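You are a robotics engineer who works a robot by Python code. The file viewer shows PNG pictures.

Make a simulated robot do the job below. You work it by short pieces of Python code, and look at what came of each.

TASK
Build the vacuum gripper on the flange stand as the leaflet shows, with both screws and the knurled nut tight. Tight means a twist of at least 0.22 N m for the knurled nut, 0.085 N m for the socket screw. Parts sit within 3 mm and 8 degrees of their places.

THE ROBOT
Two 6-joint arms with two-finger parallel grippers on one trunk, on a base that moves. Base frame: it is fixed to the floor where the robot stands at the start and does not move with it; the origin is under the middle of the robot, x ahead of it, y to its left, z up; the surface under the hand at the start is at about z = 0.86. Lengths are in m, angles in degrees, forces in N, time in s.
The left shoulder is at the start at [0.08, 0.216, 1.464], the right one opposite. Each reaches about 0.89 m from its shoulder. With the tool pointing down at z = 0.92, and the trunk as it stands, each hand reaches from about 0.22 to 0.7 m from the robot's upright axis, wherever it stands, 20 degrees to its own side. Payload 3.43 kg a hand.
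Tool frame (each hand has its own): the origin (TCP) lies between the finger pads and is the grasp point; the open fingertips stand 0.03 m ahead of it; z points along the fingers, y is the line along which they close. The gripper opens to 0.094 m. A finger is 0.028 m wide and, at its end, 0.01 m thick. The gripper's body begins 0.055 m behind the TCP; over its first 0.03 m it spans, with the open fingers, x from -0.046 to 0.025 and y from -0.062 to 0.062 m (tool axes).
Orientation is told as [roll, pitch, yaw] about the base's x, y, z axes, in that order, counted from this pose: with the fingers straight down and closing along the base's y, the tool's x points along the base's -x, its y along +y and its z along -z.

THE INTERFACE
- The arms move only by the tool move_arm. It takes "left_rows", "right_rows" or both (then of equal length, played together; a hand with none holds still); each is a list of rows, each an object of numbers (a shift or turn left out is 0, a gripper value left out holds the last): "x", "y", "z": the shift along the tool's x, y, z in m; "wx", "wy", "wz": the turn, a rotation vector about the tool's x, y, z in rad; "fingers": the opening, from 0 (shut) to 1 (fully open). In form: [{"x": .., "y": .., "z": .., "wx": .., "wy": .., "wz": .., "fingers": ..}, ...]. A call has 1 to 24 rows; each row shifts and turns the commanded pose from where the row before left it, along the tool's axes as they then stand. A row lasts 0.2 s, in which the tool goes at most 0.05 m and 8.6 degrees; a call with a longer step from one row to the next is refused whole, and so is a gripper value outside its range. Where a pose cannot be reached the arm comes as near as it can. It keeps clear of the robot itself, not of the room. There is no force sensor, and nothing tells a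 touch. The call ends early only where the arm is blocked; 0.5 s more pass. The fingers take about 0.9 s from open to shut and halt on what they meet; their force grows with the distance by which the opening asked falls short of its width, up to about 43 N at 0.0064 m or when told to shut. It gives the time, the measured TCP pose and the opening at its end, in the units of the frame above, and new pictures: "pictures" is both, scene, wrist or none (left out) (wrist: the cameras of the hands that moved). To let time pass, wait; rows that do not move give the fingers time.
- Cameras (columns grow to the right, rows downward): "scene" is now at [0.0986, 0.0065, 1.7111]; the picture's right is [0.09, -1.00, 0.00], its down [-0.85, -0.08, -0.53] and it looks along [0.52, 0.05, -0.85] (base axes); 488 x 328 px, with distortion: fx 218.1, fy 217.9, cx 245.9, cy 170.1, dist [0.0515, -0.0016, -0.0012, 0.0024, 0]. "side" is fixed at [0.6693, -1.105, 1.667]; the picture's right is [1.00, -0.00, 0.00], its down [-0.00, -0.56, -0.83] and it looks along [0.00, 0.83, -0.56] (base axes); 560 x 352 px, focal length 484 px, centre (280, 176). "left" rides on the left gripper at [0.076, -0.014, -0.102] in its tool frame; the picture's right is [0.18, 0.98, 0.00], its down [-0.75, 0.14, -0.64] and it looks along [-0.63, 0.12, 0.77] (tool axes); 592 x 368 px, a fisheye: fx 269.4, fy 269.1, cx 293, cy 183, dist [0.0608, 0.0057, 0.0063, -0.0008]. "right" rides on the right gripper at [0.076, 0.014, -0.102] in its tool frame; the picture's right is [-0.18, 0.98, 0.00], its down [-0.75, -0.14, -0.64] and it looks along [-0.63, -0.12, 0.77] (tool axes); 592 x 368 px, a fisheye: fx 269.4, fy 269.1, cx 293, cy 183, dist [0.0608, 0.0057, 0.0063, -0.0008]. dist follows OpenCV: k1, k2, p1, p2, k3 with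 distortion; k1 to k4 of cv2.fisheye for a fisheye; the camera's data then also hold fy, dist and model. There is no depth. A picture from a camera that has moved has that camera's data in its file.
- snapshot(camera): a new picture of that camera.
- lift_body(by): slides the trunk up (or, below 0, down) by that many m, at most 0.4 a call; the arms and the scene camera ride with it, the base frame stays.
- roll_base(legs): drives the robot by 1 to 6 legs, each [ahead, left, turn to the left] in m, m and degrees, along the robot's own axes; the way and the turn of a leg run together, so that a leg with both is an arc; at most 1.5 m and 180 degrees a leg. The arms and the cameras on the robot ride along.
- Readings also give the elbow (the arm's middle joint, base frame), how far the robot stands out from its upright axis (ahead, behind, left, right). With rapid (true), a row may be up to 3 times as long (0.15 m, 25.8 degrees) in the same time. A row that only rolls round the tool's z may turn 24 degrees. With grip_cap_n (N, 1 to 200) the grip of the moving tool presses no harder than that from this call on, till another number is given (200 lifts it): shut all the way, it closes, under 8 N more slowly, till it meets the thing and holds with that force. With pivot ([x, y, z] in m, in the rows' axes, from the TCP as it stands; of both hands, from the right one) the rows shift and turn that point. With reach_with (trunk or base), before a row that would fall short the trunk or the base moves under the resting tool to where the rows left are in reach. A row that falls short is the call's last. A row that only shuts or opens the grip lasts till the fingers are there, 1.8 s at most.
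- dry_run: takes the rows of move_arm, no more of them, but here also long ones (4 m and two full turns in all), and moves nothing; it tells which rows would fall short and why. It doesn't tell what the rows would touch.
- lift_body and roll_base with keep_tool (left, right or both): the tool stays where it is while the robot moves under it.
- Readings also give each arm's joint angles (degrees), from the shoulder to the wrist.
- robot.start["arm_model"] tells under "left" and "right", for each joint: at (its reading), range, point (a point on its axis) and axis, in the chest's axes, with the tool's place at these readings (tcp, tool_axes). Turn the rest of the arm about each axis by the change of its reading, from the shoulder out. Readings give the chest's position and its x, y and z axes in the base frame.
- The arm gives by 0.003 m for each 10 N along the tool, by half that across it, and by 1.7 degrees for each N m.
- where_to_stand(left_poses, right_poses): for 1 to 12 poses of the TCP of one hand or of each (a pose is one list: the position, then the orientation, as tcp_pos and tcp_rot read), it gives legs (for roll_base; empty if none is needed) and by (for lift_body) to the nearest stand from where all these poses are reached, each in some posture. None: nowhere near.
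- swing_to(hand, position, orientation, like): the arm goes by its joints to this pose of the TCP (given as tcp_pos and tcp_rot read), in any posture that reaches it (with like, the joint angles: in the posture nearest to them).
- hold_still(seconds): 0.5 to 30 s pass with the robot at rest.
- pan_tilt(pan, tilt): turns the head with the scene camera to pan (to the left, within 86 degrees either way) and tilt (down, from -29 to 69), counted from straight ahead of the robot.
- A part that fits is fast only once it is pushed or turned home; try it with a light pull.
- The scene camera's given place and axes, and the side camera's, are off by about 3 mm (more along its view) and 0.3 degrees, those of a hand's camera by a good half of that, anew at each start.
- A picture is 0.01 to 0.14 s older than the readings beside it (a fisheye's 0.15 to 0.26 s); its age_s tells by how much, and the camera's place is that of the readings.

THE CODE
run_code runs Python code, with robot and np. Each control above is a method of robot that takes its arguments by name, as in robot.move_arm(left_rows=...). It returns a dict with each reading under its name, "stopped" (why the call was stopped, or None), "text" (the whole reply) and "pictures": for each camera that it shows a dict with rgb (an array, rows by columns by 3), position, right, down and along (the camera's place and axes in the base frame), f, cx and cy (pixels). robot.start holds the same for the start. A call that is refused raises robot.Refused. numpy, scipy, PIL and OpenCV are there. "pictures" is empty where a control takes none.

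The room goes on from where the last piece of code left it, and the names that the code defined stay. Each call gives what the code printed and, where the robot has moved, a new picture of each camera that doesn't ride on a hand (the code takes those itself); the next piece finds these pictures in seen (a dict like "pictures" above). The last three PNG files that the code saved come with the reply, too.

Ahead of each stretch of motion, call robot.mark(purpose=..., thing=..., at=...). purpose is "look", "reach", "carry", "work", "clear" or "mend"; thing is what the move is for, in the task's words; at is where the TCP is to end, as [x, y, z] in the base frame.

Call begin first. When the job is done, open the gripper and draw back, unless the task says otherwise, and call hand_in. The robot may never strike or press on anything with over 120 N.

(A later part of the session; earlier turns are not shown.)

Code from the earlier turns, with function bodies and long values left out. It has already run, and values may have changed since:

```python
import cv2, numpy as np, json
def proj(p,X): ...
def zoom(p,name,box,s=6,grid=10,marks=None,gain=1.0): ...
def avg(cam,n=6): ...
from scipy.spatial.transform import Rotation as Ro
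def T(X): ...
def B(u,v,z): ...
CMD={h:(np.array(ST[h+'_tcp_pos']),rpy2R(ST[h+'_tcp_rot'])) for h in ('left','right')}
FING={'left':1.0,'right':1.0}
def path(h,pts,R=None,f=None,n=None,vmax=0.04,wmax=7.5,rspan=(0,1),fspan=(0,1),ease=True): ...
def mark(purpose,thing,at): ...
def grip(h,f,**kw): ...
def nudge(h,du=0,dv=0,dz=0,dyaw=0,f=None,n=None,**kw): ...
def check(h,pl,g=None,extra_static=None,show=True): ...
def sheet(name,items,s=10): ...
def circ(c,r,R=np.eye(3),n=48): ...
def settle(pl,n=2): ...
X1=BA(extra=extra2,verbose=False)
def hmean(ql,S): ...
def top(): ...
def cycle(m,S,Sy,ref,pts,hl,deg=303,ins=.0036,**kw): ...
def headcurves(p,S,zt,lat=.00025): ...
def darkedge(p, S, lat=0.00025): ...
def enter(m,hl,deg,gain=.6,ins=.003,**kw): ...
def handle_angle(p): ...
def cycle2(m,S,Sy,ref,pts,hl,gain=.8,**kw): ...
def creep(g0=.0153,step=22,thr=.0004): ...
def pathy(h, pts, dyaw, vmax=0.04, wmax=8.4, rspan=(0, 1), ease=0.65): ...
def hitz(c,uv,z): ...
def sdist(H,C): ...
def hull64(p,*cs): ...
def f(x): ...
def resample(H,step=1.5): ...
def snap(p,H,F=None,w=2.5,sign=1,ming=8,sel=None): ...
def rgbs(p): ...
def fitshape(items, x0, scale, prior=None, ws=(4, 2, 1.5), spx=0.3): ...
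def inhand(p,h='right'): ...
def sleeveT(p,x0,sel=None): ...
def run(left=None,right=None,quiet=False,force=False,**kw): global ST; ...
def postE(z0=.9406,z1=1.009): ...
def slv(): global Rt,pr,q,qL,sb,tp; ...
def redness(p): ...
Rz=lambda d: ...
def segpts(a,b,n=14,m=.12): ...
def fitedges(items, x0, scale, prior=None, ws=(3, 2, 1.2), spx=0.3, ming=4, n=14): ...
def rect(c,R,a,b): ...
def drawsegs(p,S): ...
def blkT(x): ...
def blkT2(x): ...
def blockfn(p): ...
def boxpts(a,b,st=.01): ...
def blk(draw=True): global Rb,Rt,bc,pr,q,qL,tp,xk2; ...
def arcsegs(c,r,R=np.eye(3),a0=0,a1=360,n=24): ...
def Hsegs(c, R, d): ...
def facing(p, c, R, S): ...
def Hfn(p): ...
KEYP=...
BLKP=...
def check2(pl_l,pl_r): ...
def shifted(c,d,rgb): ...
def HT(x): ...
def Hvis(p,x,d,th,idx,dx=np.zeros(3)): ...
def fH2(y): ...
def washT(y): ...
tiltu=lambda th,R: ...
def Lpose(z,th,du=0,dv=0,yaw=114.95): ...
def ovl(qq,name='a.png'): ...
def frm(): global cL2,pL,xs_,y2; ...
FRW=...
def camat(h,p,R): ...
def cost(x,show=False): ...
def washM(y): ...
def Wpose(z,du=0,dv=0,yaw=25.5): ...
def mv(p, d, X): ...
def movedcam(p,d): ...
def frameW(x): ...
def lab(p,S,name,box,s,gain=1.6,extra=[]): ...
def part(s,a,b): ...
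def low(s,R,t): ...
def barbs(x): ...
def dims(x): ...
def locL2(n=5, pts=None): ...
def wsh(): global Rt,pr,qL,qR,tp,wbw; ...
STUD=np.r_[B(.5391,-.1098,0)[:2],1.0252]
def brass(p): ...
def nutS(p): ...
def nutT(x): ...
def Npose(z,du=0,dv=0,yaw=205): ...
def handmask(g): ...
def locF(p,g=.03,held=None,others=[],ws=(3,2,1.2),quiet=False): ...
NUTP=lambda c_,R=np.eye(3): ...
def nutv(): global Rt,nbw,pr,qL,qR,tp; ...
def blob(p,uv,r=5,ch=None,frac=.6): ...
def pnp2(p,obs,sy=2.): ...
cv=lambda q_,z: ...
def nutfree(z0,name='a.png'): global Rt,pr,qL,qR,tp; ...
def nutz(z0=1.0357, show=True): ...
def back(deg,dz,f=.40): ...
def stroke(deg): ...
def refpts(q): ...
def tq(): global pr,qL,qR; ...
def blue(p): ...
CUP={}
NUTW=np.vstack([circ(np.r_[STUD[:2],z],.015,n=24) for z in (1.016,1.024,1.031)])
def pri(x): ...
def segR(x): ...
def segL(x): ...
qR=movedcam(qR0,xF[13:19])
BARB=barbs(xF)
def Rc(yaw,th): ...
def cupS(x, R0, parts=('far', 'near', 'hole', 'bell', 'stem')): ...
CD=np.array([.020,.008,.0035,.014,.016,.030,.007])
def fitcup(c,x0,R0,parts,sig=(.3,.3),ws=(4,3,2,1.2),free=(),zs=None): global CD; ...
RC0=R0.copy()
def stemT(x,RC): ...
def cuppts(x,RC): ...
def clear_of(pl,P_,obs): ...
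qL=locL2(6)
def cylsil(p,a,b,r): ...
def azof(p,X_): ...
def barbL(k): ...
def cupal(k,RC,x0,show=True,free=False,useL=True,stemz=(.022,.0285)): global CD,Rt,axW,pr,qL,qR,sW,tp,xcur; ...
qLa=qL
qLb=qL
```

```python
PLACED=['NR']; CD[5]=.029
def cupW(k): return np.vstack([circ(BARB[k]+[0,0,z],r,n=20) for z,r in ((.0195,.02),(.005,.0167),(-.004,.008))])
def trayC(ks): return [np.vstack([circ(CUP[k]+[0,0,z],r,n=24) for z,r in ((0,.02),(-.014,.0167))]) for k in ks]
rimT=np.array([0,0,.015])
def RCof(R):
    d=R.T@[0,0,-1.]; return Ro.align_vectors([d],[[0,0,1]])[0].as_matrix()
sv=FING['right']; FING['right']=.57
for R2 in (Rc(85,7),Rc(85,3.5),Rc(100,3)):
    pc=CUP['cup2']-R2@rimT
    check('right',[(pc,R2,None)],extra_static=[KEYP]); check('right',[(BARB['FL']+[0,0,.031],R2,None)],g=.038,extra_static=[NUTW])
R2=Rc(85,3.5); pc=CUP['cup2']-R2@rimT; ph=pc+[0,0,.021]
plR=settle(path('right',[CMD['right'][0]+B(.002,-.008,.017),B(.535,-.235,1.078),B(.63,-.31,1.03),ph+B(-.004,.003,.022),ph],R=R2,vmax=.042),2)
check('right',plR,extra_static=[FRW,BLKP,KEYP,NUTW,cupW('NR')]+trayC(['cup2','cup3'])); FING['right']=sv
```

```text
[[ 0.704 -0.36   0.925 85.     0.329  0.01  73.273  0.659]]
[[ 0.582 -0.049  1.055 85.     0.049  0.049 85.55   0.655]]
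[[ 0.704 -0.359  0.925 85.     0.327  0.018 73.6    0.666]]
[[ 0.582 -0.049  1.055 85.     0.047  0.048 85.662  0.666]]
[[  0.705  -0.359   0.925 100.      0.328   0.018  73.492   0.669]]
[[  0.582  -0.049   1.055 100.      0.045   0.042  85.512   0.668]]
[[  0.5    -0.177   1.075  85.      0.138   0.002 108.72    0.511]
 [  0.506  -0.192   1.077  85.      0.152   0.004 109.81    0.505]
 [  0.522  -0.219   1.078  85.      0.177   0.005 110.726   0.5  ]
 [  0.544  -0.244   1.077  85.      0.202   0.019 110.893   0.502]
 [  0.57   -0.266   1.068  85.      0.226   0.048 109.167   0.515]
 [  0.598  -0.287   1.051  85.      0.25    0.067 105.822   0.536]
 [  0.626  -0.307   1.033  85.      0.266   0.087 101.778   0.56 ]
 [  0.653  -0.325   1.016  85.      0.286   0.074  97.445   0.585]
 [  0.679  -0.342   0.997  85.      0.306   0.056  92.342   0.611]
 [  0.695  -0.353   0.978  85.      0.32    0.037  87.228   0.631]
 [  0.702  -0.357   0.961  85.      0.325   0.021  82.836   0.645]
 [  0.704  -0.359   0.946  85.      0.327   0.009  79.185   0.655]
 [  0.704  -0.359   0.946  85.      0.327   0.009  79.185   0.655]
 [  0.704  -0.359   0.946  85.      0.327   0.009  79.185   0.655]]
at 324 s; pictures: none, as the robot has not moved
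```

```python
sv=FING['right']; FING['right']=.59
pc=CUP['cup2']-R2@rimT+[0,0,-.0008]
plR=settle(path('right',[CMD['right'][0]+B(-.001,-.003,.021),B(.53,-.225,1.083),B(.63,-.31,1.03),pc+B(-.003,.002,.04),pc+[0,0,.02],pc],R=R2,vmax=.042),3)
o=check('right',plR,extra_static=[FRW,BLKP,KEYP,NUTW,cupW('NR')]+trayC(['cup2','cup3'])); FING['right']=sv
assert o[:,5].min()>.004
mark('clear','suction cup 1',plR[1][0]); grip('right',.59,quiet=True)
mark('reach','suction cup 2',pc); run(right=plR)
RC2=RCof(R2); pr=avg('right',6); cR2=inhand(pr); xc=fitcup(cR2,np.r_[rimT,0,0],RC2,('far','near','hole','sides'),sig=(.1,.1),ws=(6,4,3,2,1.2))
sheet('a.png',[(cR2,np.array([235,90,350,190]),drawsegs(cR2,cupS(xc,RC2)),1.3)],7)
qL=locL2(5); zoom(qL,'b.png',(40,0,200,130),7,gain=1.3)
```

```text
[[  0.498  -0.173   1.077  85.      0.135   0.007 108.862   0.511]
 [  0.5    -0.182   1.082  85.      0.144   0.008 110.215   0.506]
 [  0.517  -0.208   1.083  85.      0.168   0.009 111.203   0.5  ]
 [  0.539  -0.234   1.082  85.      0.193   0.013 111.469   0.501]
 [  0.563  -0.257   1.074  85.      0.217   0.039 110.026   0.512]
 [  0.59   -0.28    1.058  85.      0.242   0.059 107.003   0.529]
 [  0.617  -0.301   1.039  85.      0.26    0.08  103.061   0.552]
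 [  0.644  -0.32    1.021  85.      0.279   0.08   98.829   0.576]
 [  0.672  -0.338   1.002  85.      0.301   0.061  93.653   0.603]
 [  0.693  -0.351   0.981  85.      0.318   0.04   87.949   0.628]
 [  0.702  -0.358   0.96   85.      0.325   0.02   82.568   0.646]
 [  0.704  -0.359   0.938  85.      0.327   0.008  77.233   0.659]
 [  0.704  -0.359   0.924  85.      0.327   0.008  73.361   0.667]
 [  0.704  -0.359   0.924  85.      0.327   0.008  73.361   0.667]
 [  0.704  -0.359   0.924  85.      0.327   0.008  73.361   0.667]
 [  0.704  -0.359   0.924  85.      0.327   0.008  73.361   0.667]]
right T [ 0.7022 -0.3572  0.9246] rot [0.1, -3.6, 85.5] gap 0.055 err mm [-2.1  1.6  0.3] deg [0.1 0.1 0.5] q [-16.3, 38.4, 0.0, 37.0, 2.6, -72.9, -43.8]
t 328.4 stopped None trunk [-0.838, 0.002]
cup [-1.43 -1.   14.7 ] [ 0.   -0.11] [20.1   7.52  3.74 14.   16.66 29.    7.71] rms 0.53
at 328 s; pictures: scene, side, a.png, b.png
```

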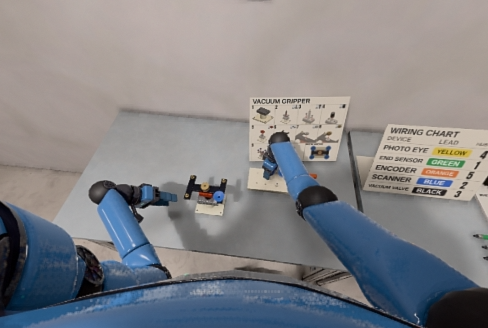

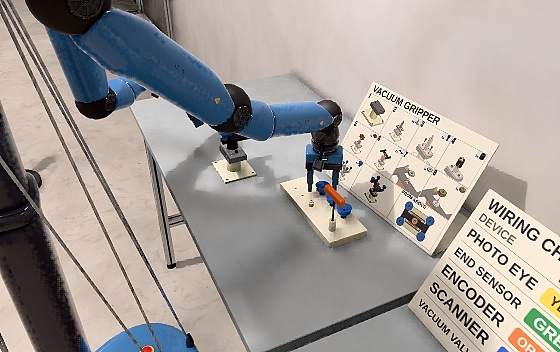

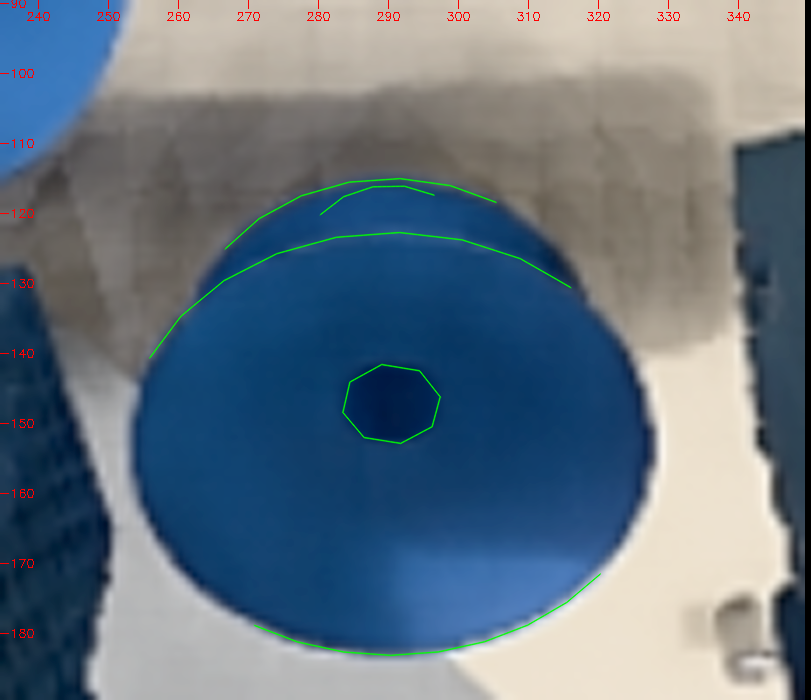

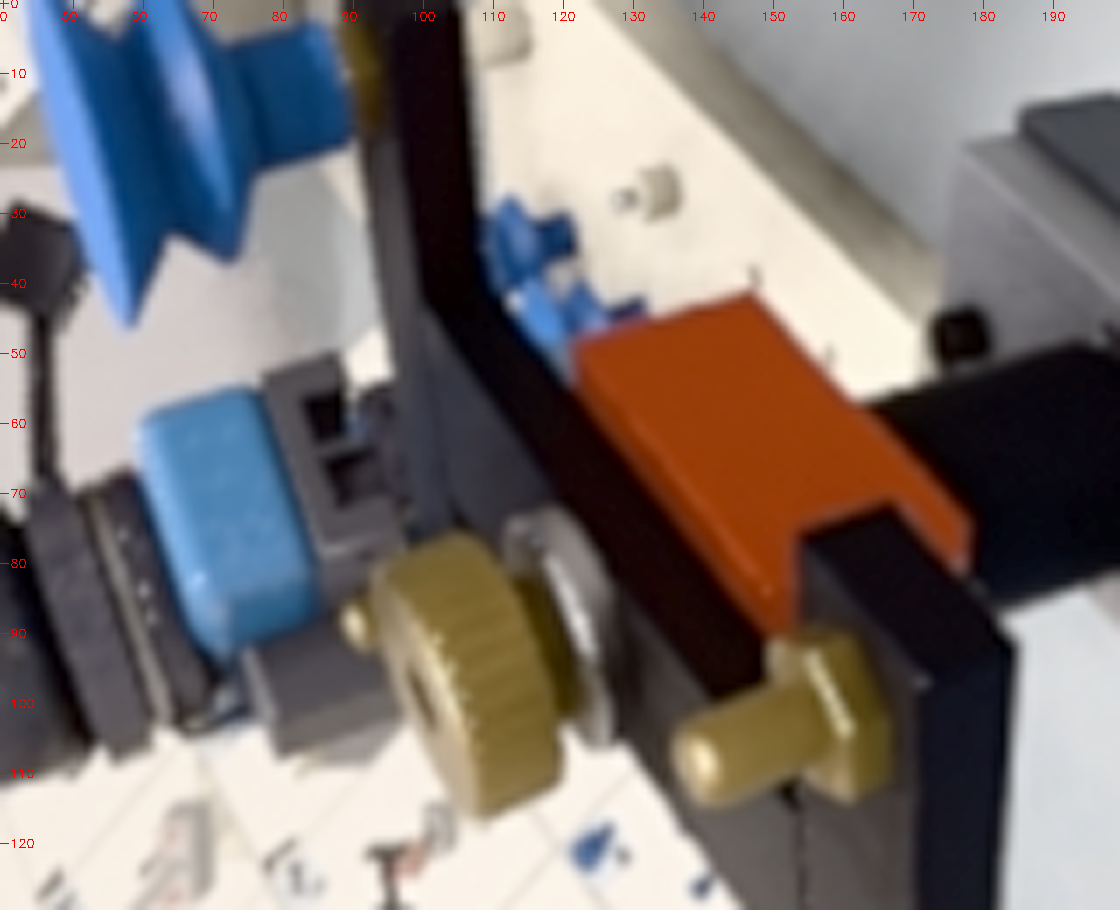

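```python
def take(xc,RC):
    global pr,cR2
    Rk=CMD['right'][1]; p=CMD['right'][0]+Rk@np.array([xc[0]*.8,xc[1]*.8,0])
    run(right=([(p,Rk,None)] if np.abs(xc[:2]).max()>.0006 else [])+[(p if np.abs(xc[:2]).max()>.0006 else CMD['right'][0],Rk,0.0)],grip_cap_n=20)
    pr=avg('right',6); cR2=inhand(pr); x=fitcup(cR2,np.r_[0,0,xc[2],0,0],RC,('far','near','hole','bell'),sig=(1.5,1.5),zs=(xc[2],.0003))
    sheet('a.png',[(cR2,np.array([235,90,350,190]),drawsegs(cR2,cupS(x,RC)),1.3)],7); return x
xcB=take(xc,RC2)
x_=xcB.copy(); x_[3:5]=0; sT,axT=stemT(x_,RC2); ph=BARB['FL']+[0,0,.004]-R2@sT
plR=settle(path('right',[CMD['right'][0]+[0,0,.028],B(.675,-.29,1.02),B(.622,-.16,1.08),ph+B(.006,-.014,.01),ph],vmax=.042),3)
obsS=[FRW,BLKP,NUTW]+[cupW(k) for k in PLACED]
o=check('right',plR,g=.038,extra_static=obsS+[KEYP],show=False); print(clear_of(plR,cuppts(xcB,RC2),obsS+trayC(['cup3'])),np.round(o[:,6]))
```

```text
right T [ 0.7044 -0.3578  0.9256] rot [0.1, -3.6, 85.5] gap 0.0374 err mm [-1.2  0.4  1.2] deg [0.1 0.1 0.5] q [-16.3, 39.0, 0.0, 36.1, 2.6, -72.6, -43.8]
t 330.2 stopped None trunk [-0.838, 0.002]
cup [ 0.3   0.12 15.83] [0.11 0.05] [20.1   7.52  3.74 14.   16.66 29.    7.71] rms 0.29
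rows 17 min other hand 0.058 static 0.018; j6 max 101 D max 0.660
[0.02  0.028 0.048 0.08  0.118 0.089 0.06  0.038 0.03  0.033 0.039 0.019 0.012 0.003 0.003 0.003 0.003] [ 77.  82.  86.  91.  94.  97. 100. 101. 101.  99.  97.  95.  93.  90.  90.  90.  90.]
at 330 s; pictures: scene, side, a.png
```

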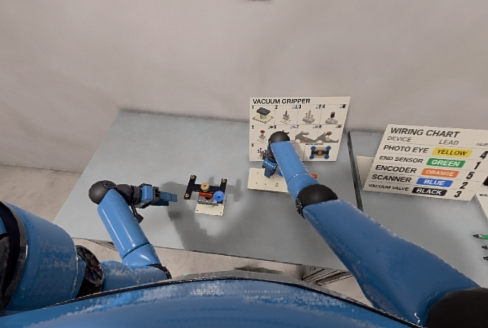

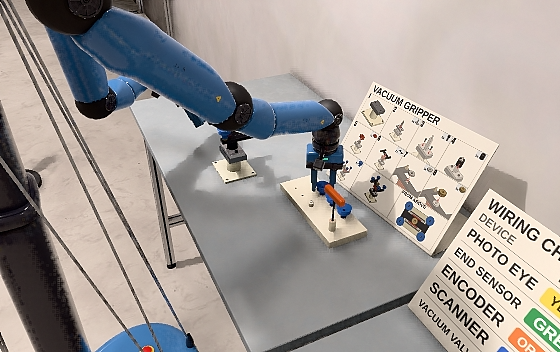

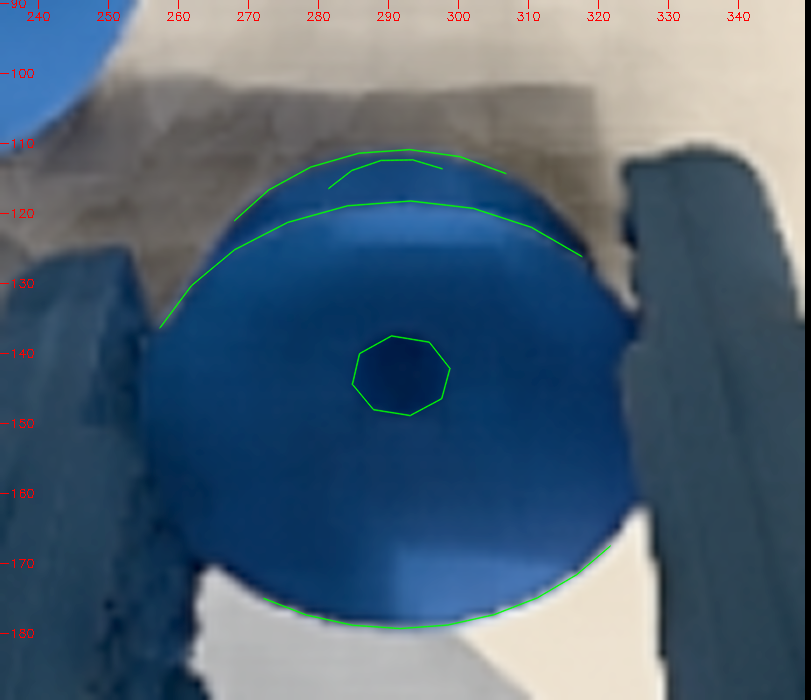

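```python
mark('carry','suction cup 2',ph-[0,0,.014])
run(right=plR)
off=cupal('FL',RC2,xcB)
sheet('b.png',[(qR,np.array([150,0,450,230]),drawsegs(qR,qR['S'])+[proj(qR,circ(np.r_[STUD[:2],1.0311],.0147))]+[proj(qR,X1[k][None]) for k in ('bNR','bNL','bFR','bFL')],1.6)],4)
```

```text
right T [ 0.5772 -0.0522  1.0736] rot [0.1, -3.6, 85.5] gap 0.0375 err mm [-4.2 -2.1  0.5] deg [0.1 0.1 0.5] q [-48.6, 49.1, 0.0, 44.3, 0.7, -90.0, -10.7]
t 333.6 stopped None trunk [-0.838, 0.002]
edges 9 rms 0.15 d [ 0.7  1.1  0.9  0.2  0.2 -8.7]
in hand [ 0.31  0.   15.82] [-0.66 -0.18] dz left -0.82 r 7.70 tool [ 0.5791 -0.0513  1.0755] tool-cmd [-2.3 -1.2  2.4]
stem-barb mm [-2.47 -1.03  5.63] lean deg [-0.6  0.5] barb in left view: aside -0.09 along [-0.5  -0.87] r 3.46
at 334 s; pictures: scene, side, a.png, b.png
```

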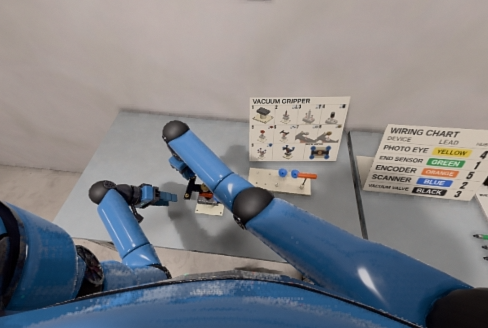

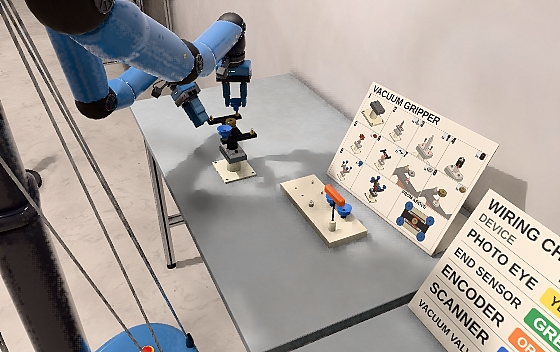

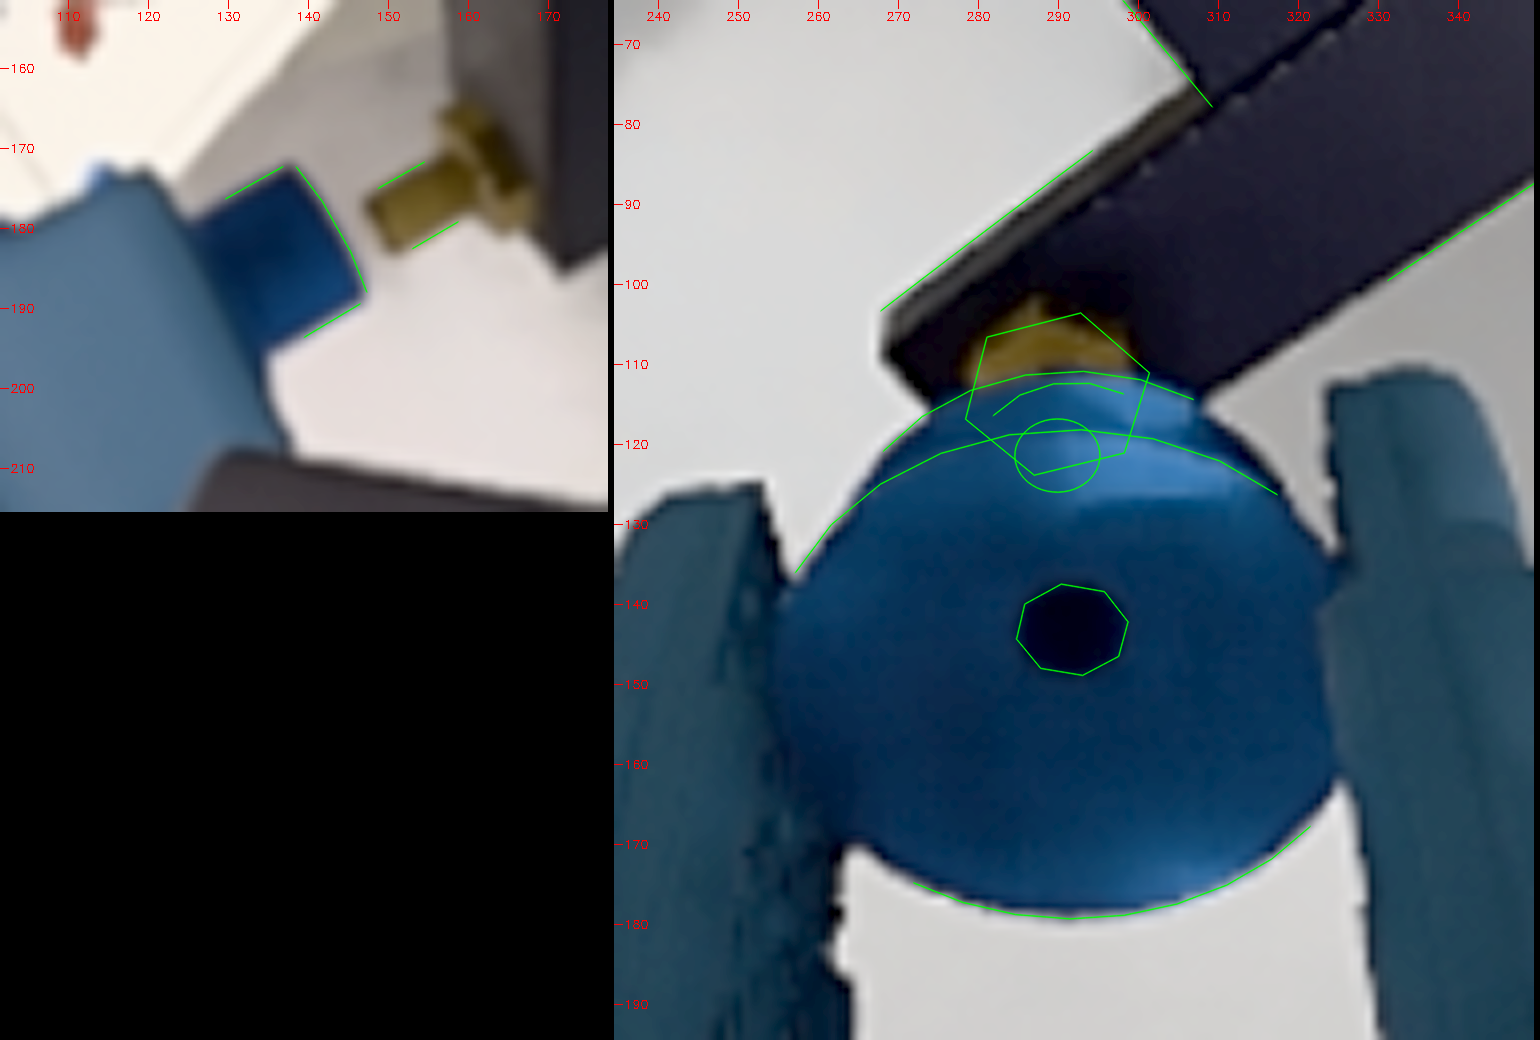

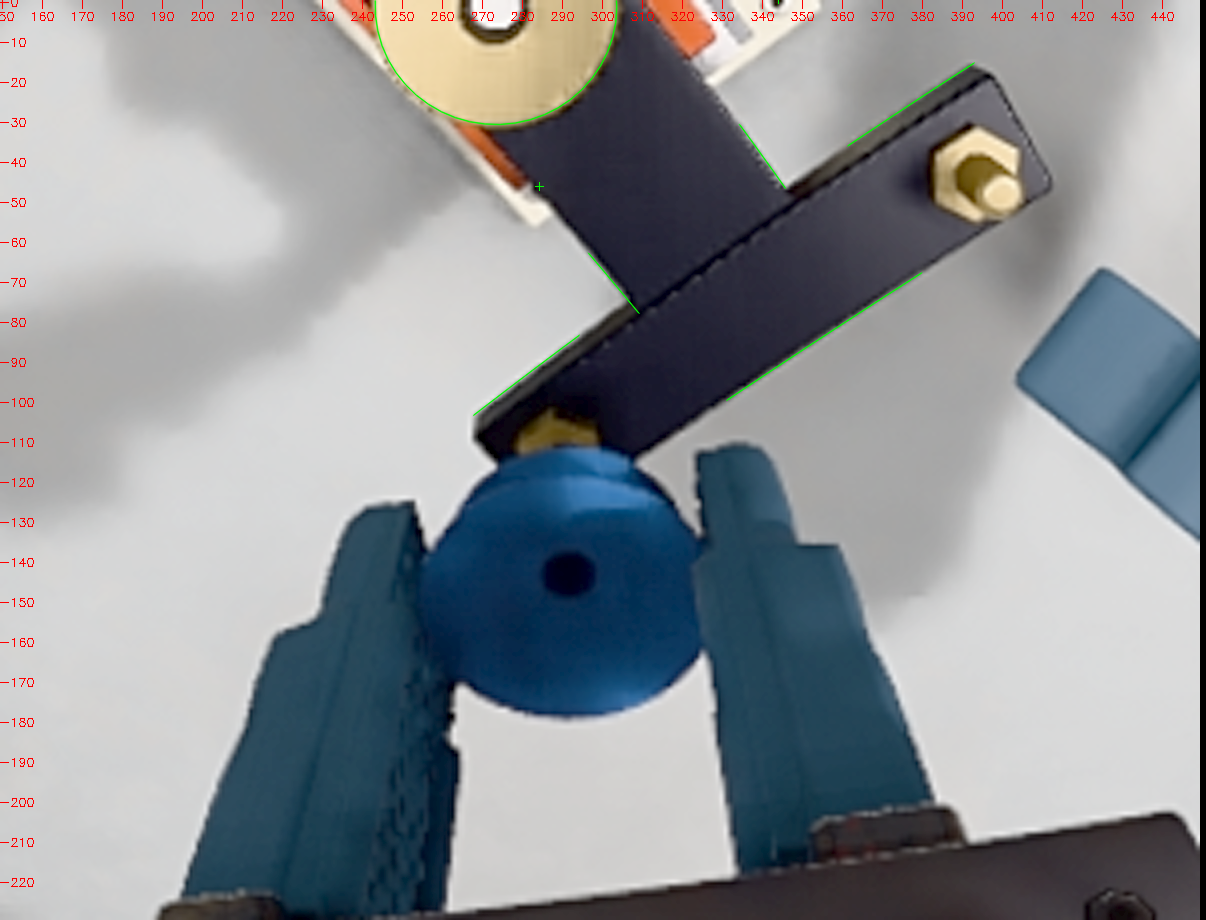

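```python
import inspect
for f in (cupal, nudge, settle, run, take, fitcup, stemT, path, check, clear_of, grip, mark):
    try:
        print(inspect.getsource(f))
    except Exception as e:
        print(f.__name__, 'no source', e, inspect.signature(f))
off=cupal('FL',RC2,xcur)
print(off, PLACED, FING)
```

```text
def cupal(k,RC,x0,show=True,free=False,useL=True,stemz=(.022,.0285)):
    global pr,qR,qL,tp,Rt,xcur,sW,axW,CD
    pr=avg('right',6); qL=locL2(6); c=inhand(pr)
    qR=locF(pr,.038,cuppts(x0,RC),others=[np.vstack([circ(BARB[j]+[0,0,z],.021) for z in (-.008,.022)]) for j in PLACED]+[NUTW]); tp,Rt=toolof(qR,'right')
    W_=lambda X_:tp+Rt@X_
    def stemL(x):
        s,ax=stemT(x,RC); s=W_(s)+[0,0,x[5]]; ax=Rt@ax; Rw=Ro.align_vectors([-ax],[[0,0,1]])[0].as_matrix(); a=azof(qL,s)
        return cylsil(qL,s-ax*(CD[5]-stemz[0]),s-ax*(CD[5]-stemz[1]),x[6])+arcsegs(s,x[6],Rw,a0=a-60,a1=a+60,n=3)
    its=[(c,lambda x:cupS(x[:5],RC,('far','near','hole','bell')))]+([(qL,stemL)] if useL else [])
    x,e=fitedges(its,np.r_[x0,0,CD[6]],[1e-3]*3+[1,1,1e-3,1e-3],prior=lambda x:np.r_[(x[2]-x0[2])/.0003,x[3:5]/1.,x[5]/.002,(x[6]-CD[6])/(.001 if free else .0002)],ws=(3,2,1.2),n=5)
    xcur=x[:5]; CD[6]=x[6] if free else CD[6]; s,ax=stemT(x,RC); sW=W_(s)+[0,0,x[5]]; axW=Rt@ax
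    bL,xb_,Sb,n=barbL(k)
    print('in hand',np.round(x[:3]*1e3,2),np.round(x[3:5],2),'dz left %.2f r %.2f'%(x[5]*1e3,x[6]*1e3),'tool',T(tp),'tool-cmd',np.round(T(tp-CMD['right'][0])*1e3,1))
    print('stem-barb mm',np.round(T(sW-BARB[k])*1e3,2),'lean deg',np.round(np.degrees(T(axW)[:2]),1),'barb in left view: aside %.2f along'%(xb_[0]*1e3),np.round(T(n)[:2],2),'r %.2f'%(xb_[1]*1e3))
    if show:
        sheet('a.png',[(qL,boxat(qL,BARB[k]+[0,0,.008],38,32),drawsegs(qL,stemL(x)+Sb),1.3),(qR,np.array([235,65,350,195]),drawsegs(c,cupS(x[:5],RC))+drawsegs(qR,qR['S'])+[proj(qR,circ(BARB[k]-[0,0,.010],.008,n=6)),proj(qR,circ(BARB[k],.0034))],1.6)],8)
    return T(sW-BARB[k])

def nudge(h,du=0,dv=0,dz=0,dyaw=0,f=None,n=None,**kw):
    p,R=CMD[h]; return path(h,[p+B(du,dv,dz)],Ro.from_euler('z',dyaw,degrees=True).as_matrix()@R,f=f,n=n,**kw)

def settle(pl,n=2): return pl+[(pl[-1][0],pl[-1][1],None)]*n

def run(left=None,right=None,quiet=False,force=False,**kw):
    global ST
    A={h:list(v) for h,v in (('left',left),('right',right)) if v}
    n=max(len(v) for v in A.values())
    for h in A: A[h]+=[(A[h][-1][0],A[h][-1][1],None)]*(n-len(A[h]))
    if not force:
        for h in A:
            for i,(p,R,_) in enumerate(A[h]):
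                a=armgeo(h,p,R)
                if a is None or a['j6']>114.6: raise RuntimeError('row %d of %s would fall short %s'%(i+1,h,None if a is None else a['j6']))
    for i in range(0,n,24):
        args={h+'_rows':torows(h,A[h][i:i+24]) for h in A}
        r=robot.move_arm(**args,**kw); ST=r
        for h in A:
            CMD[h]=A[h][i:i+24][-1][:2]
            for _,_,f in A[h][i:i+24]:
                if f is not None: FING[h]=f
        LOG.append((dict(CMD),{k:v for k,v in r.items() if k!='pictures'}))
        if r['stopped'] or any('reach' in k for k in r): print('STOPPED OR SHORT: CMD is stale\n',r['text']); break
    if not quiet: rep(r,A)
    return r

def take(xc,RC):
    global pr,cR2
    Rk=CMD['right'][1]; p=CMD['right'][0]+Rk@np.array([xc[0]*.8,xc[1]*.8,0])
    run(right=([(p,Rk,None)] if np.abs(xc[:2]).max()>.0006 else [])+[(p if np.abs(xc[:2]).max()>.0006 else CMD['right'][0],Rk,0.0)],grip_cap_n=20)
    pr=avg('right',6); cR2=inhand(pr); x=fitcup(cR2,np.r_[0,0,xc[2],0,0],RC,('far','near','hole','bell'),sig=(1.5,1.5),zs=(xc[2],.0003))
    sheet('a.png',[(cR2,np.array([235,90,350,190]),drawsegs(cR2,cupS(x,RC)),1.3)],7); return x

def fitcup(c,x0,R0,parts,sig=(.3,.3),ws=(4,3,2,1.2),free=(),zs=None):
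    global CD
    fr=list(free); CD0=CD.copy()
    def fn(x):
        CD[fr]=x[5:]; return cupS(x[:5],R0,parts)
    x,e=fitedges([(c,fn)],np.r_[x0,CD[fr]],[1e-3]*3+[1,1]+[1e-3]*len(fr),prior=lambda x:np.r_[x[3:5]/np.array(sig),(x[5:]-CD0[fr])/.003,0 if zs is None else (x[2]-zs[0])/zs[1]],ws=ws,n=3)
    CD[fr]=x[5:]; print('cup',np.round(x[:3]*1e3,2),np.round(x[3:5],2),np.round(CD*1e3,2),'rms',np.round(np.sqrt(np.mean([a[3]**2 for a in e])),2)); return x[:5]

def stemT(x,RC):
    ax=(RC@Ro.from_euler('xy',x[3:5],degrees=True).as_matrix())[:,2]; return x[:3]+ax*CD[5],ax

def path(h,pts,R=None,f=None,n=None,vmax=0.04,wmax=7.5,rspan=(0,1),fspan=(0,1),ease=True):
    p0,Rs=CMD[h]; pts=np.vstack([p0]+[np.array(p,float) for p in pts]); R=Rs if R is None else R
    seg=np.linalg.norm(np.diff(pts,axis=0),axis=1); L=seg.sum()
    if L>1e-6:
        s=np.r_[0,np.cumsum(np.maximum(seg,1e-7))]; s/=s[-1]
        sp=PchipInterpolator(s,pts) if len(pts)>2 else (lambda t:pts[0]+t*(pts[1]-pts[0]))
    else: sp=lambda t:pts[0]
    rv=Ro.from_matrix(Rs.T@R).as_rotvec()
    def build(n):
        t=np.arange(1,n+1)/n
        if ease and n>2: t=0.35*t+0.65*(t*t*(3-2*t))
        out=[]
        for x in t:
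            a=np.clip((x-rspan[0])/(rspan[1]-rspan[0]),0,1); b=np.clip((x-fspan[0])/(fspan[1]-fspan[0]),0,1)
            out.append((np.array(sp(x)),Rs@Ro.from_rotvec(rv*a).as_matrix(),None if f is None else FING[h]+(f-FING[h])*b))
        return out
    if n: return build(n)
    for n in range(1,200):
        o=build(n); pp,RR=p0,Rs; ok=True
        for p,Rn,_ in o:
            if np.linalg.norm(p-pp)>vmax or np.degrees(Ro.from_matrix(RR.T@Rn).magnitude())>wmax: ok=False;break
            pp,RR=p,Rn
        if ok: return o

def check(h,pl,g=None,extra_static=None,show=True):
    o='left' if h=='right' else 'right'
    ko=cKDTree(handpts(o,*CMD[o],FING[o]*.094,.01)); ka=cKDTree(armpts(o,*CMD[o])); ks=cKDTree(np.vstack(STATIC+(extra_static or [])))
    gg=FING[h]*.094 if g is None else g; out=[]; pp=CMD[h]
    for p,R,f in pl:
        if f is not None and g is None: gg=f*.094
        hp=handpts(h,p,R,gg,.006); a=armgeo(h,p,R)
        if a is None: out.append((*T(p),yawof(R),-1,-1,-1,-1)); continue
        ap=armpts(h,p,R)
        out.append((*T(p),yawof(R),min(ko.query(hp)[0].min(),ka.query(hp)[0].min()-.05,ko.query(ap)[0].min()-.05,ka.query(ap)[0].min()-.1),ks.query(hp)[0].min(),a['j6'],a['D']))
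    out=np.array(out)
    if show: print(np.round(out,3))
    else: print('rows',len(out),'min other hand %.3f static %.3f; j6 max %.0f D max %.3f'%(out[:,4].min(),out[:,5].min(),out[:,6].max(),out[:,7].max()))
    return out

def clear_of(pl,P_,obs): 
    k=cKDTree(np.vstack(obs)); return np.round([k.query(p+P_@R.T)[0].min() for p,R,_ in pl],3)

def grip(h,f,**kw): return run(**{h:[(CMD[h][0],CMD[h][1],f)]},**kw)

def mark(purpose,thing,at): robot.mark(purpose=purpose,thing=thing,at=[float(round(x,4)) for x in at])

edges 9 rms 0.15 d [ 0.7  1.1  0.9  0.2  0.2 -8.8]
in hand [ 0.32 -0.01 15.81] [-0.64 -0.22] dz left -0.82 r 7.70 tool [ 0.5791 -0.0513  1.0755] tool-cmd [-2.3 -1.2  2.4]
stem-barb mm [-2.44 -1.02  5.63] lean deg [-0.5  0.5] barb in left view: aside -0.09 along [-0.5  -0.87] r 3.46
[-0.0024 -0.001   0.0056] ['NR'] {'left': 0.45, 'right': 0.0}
at 334 s; pictures: a.png
```

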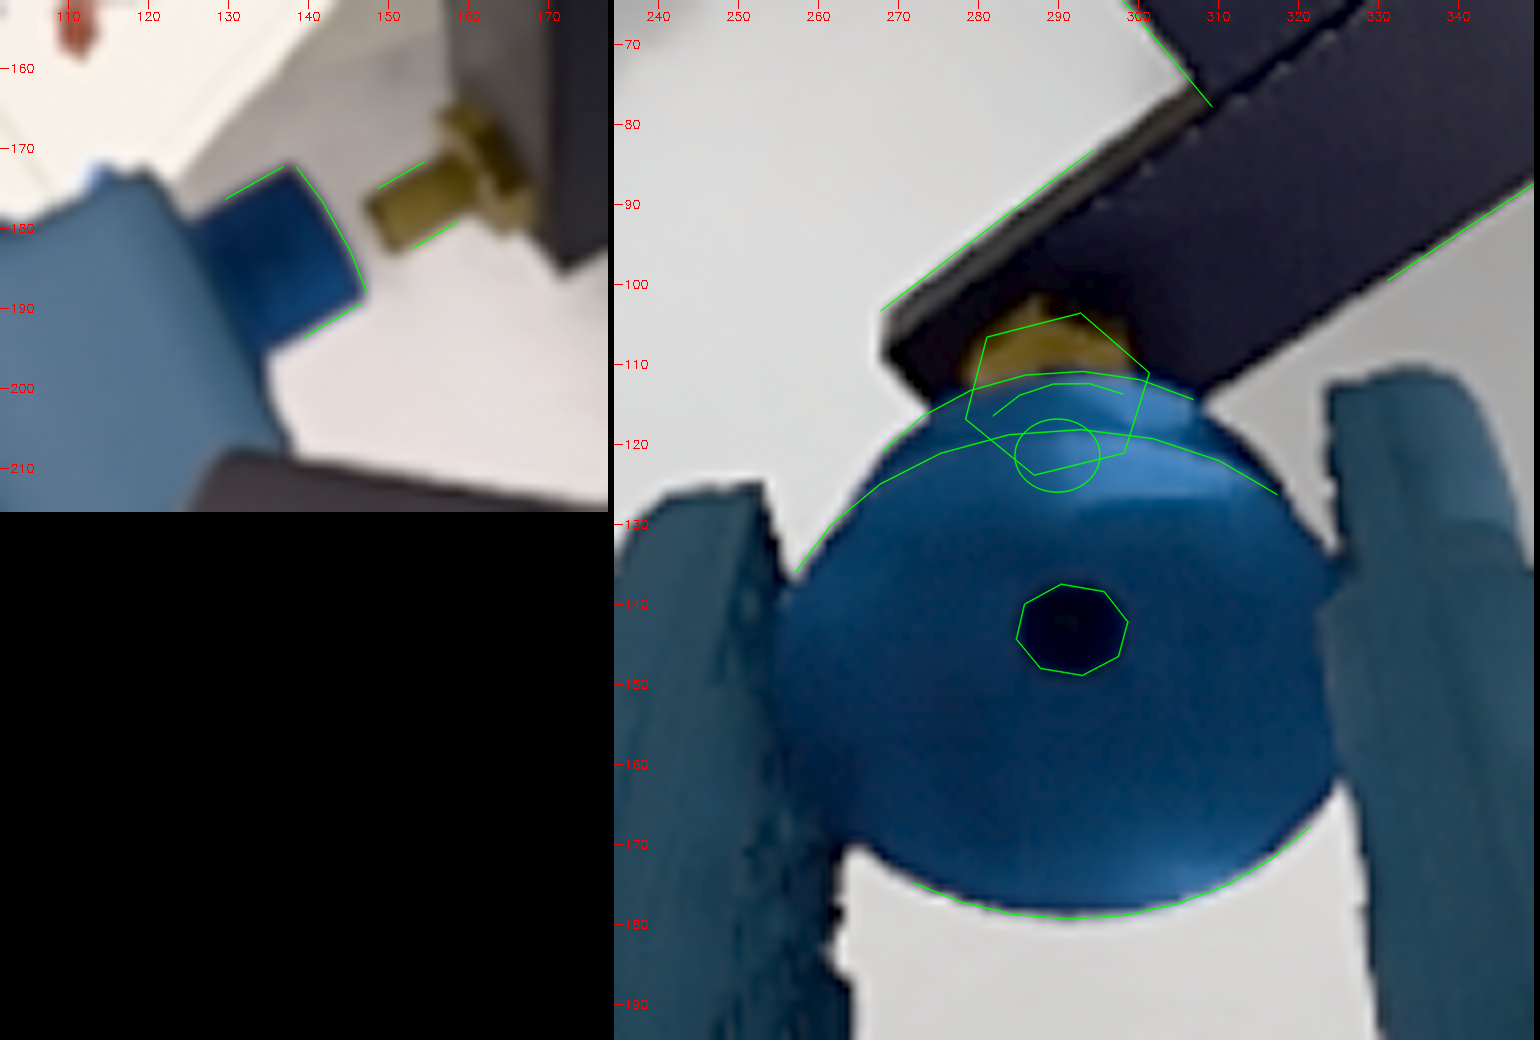

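```python
print('picture right in T',np.round(T(np.array(qR['right'])),2))
run(right=settle(nudge('right',du=.0021,dv=.0010,dz=-.003,n=2),3))
off=cupal('FL',RC2,xcur)
```

```text
picture right in T [-0.75  0.66  0.01]
right T [ 0.5817 -0.0506  1.07  ] rot [0.1, -3.6, 85.5] gap 0.0375 err mm [-1.8 -1.5 -0.1] deg [0.1 0.1 0.5] q [-48.4, 50.2, 0.0, 41.7, 0.7, -88.5, -10.9]
t 334.7 stopped None trunk [-0.838, 0.002]
edges 9 rms 0.13 d [ 0.1 -0.3  0.9 -0.2  0.4 -6.8]
in hand [ 0.3   0.   15.86] [-0.69 -0.37] dz left -0.58 r 7.72 tool [ 0.5821 -0.0502  1.0718] tool-cmd [-1.4 -1.1  1.8]
stem-barb mm [0.51 0.13 2.15] lean deg [-0.5  0.7] barb in left view: aside -0.20 along [-0.5  -0.87] r 3.45
at 335 s; pictures: scene, side, a.png
```

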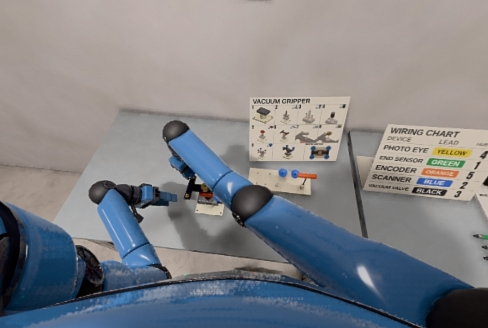

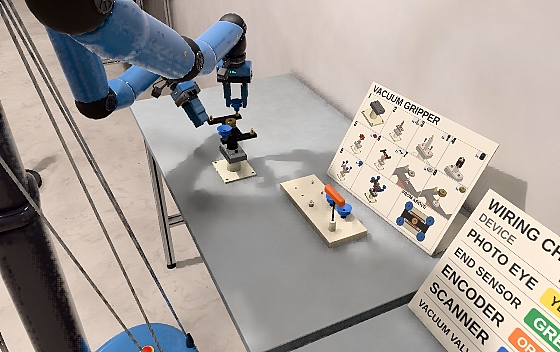

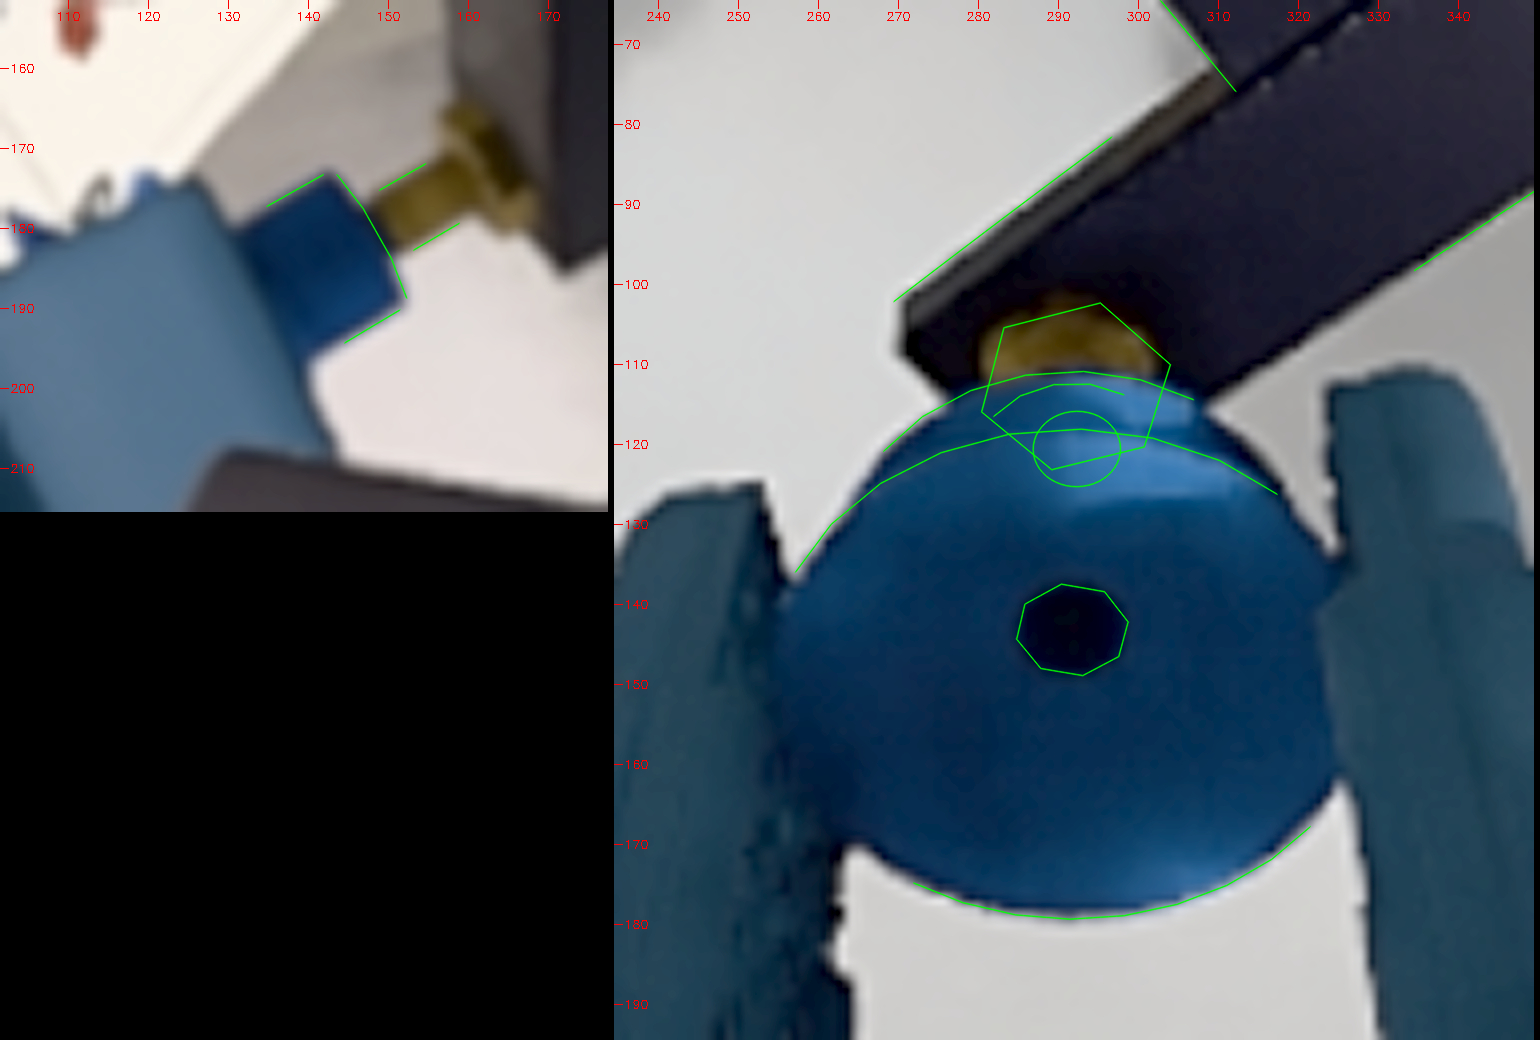

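```python
mark('work','suction cup 2',CMD['right'][0]+[0,0,-.016])
run(right=settle(nudge('right',du=-.0002,dv=-.0002,dz=-.0075,n=3),3))
off=cupal('FL',RC2,xcur)
```

```text
right T [ 0.5799 -0.0505  1.064 ] rot [0.1, -3.6, 85.5] gap 0.0375 err mm [-3.4 -1.2  1.4] deg [0.1 0.1 0.5] q [-48.4, 50.2, 0.0, 40.4, 0.8, -87.1, -10.9]
t 336.0 stopped None trunk [-0.838, 0.002]
edges 8 rms 0.15 d [ 0.1  0.5  0.8  0.1  0.5 -8.2]
in hand [ 0.22 -0.04 15.98] [-0.71 -0.38] dz left -0.90 r 7.67 tool [ 0.5818 -0.0507  1.0649] tool-cmd [-1.5 -1.5  2.3]
stem-barb mm [ 0.27 -0.29 -5.21] lean deg [-0.5  0.7] barb in left view: aside 0.18 along [-0.5  -0.87] r 3.57
at 336 s; pictures: scene, side, a.png
```

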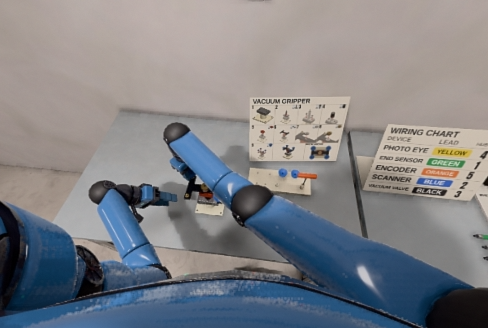

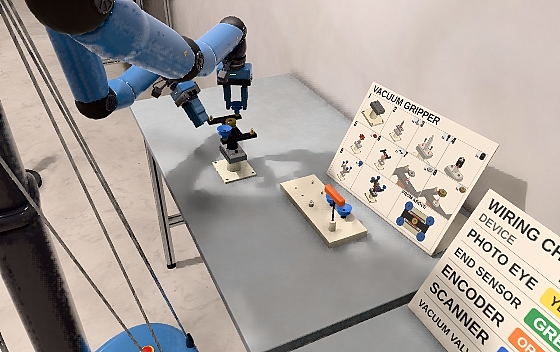

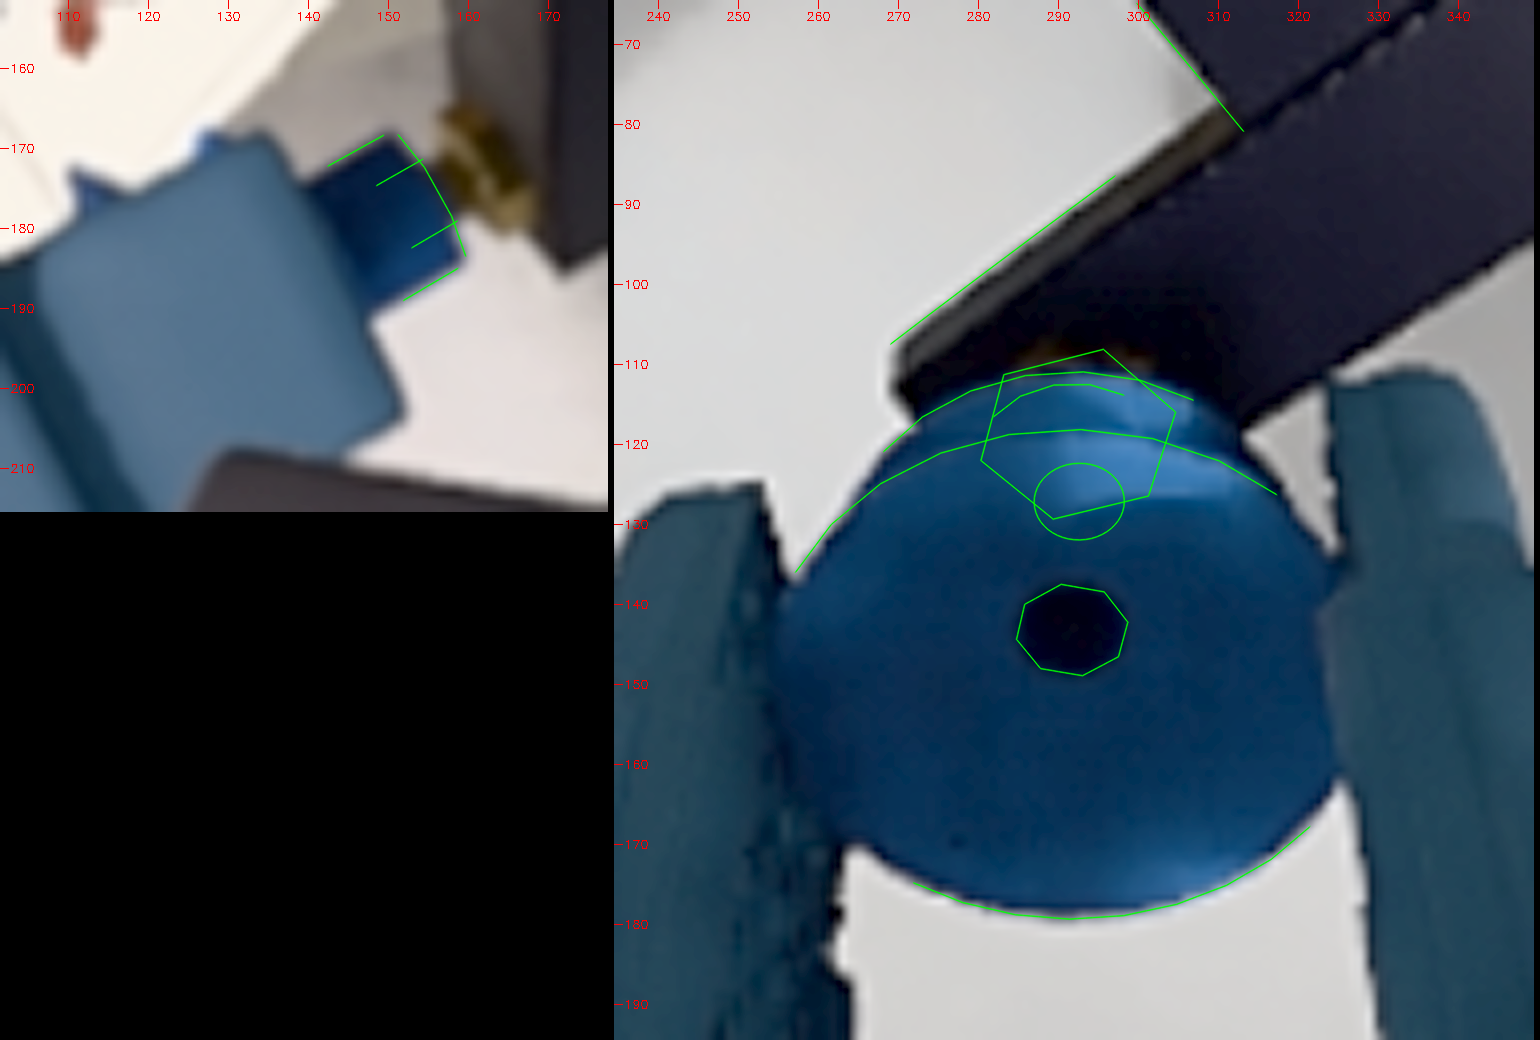

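```python
run(right=settle(nudge('right',dz=-.009,n=3),3))
off=cupal('FL',RC2,xcur)
```

```text
right T [ 0.5807 -0.0494  1.0582] rot [-0.1, -3.7, 85.7] gap 0.0377 err mm [-2.6 -0.2  4.6] deg [ 0.2 -0.1  0.7] q [-48.5, 50.5, 0.0, 38.9, 0.6, -85.7, -11.0]
t 337.3 stopped None trunk [-0.838, 0.002]
left picture shift [0.16 0.53]
edges 8 rms 0.14 d [ 0.2 -0.1  0.8 -0.2  0.5 -5.9]
in hand [ 0.34 -0.06 15.88] [-0.52 -0.25] dz left -1.07 r 7.64 tool [ 0.5816 -0.0502  1.0602] tool-cmd [-1.7 -0.9  6.7]
stem-barb mm [ 0.34  0.1  -9.94] lean deg [-0.1  0.6] barb in left view: aside -0.14 along [-0.5  -0.87] r 3.40
at 337 s; pictures: scene, side, a.png
```

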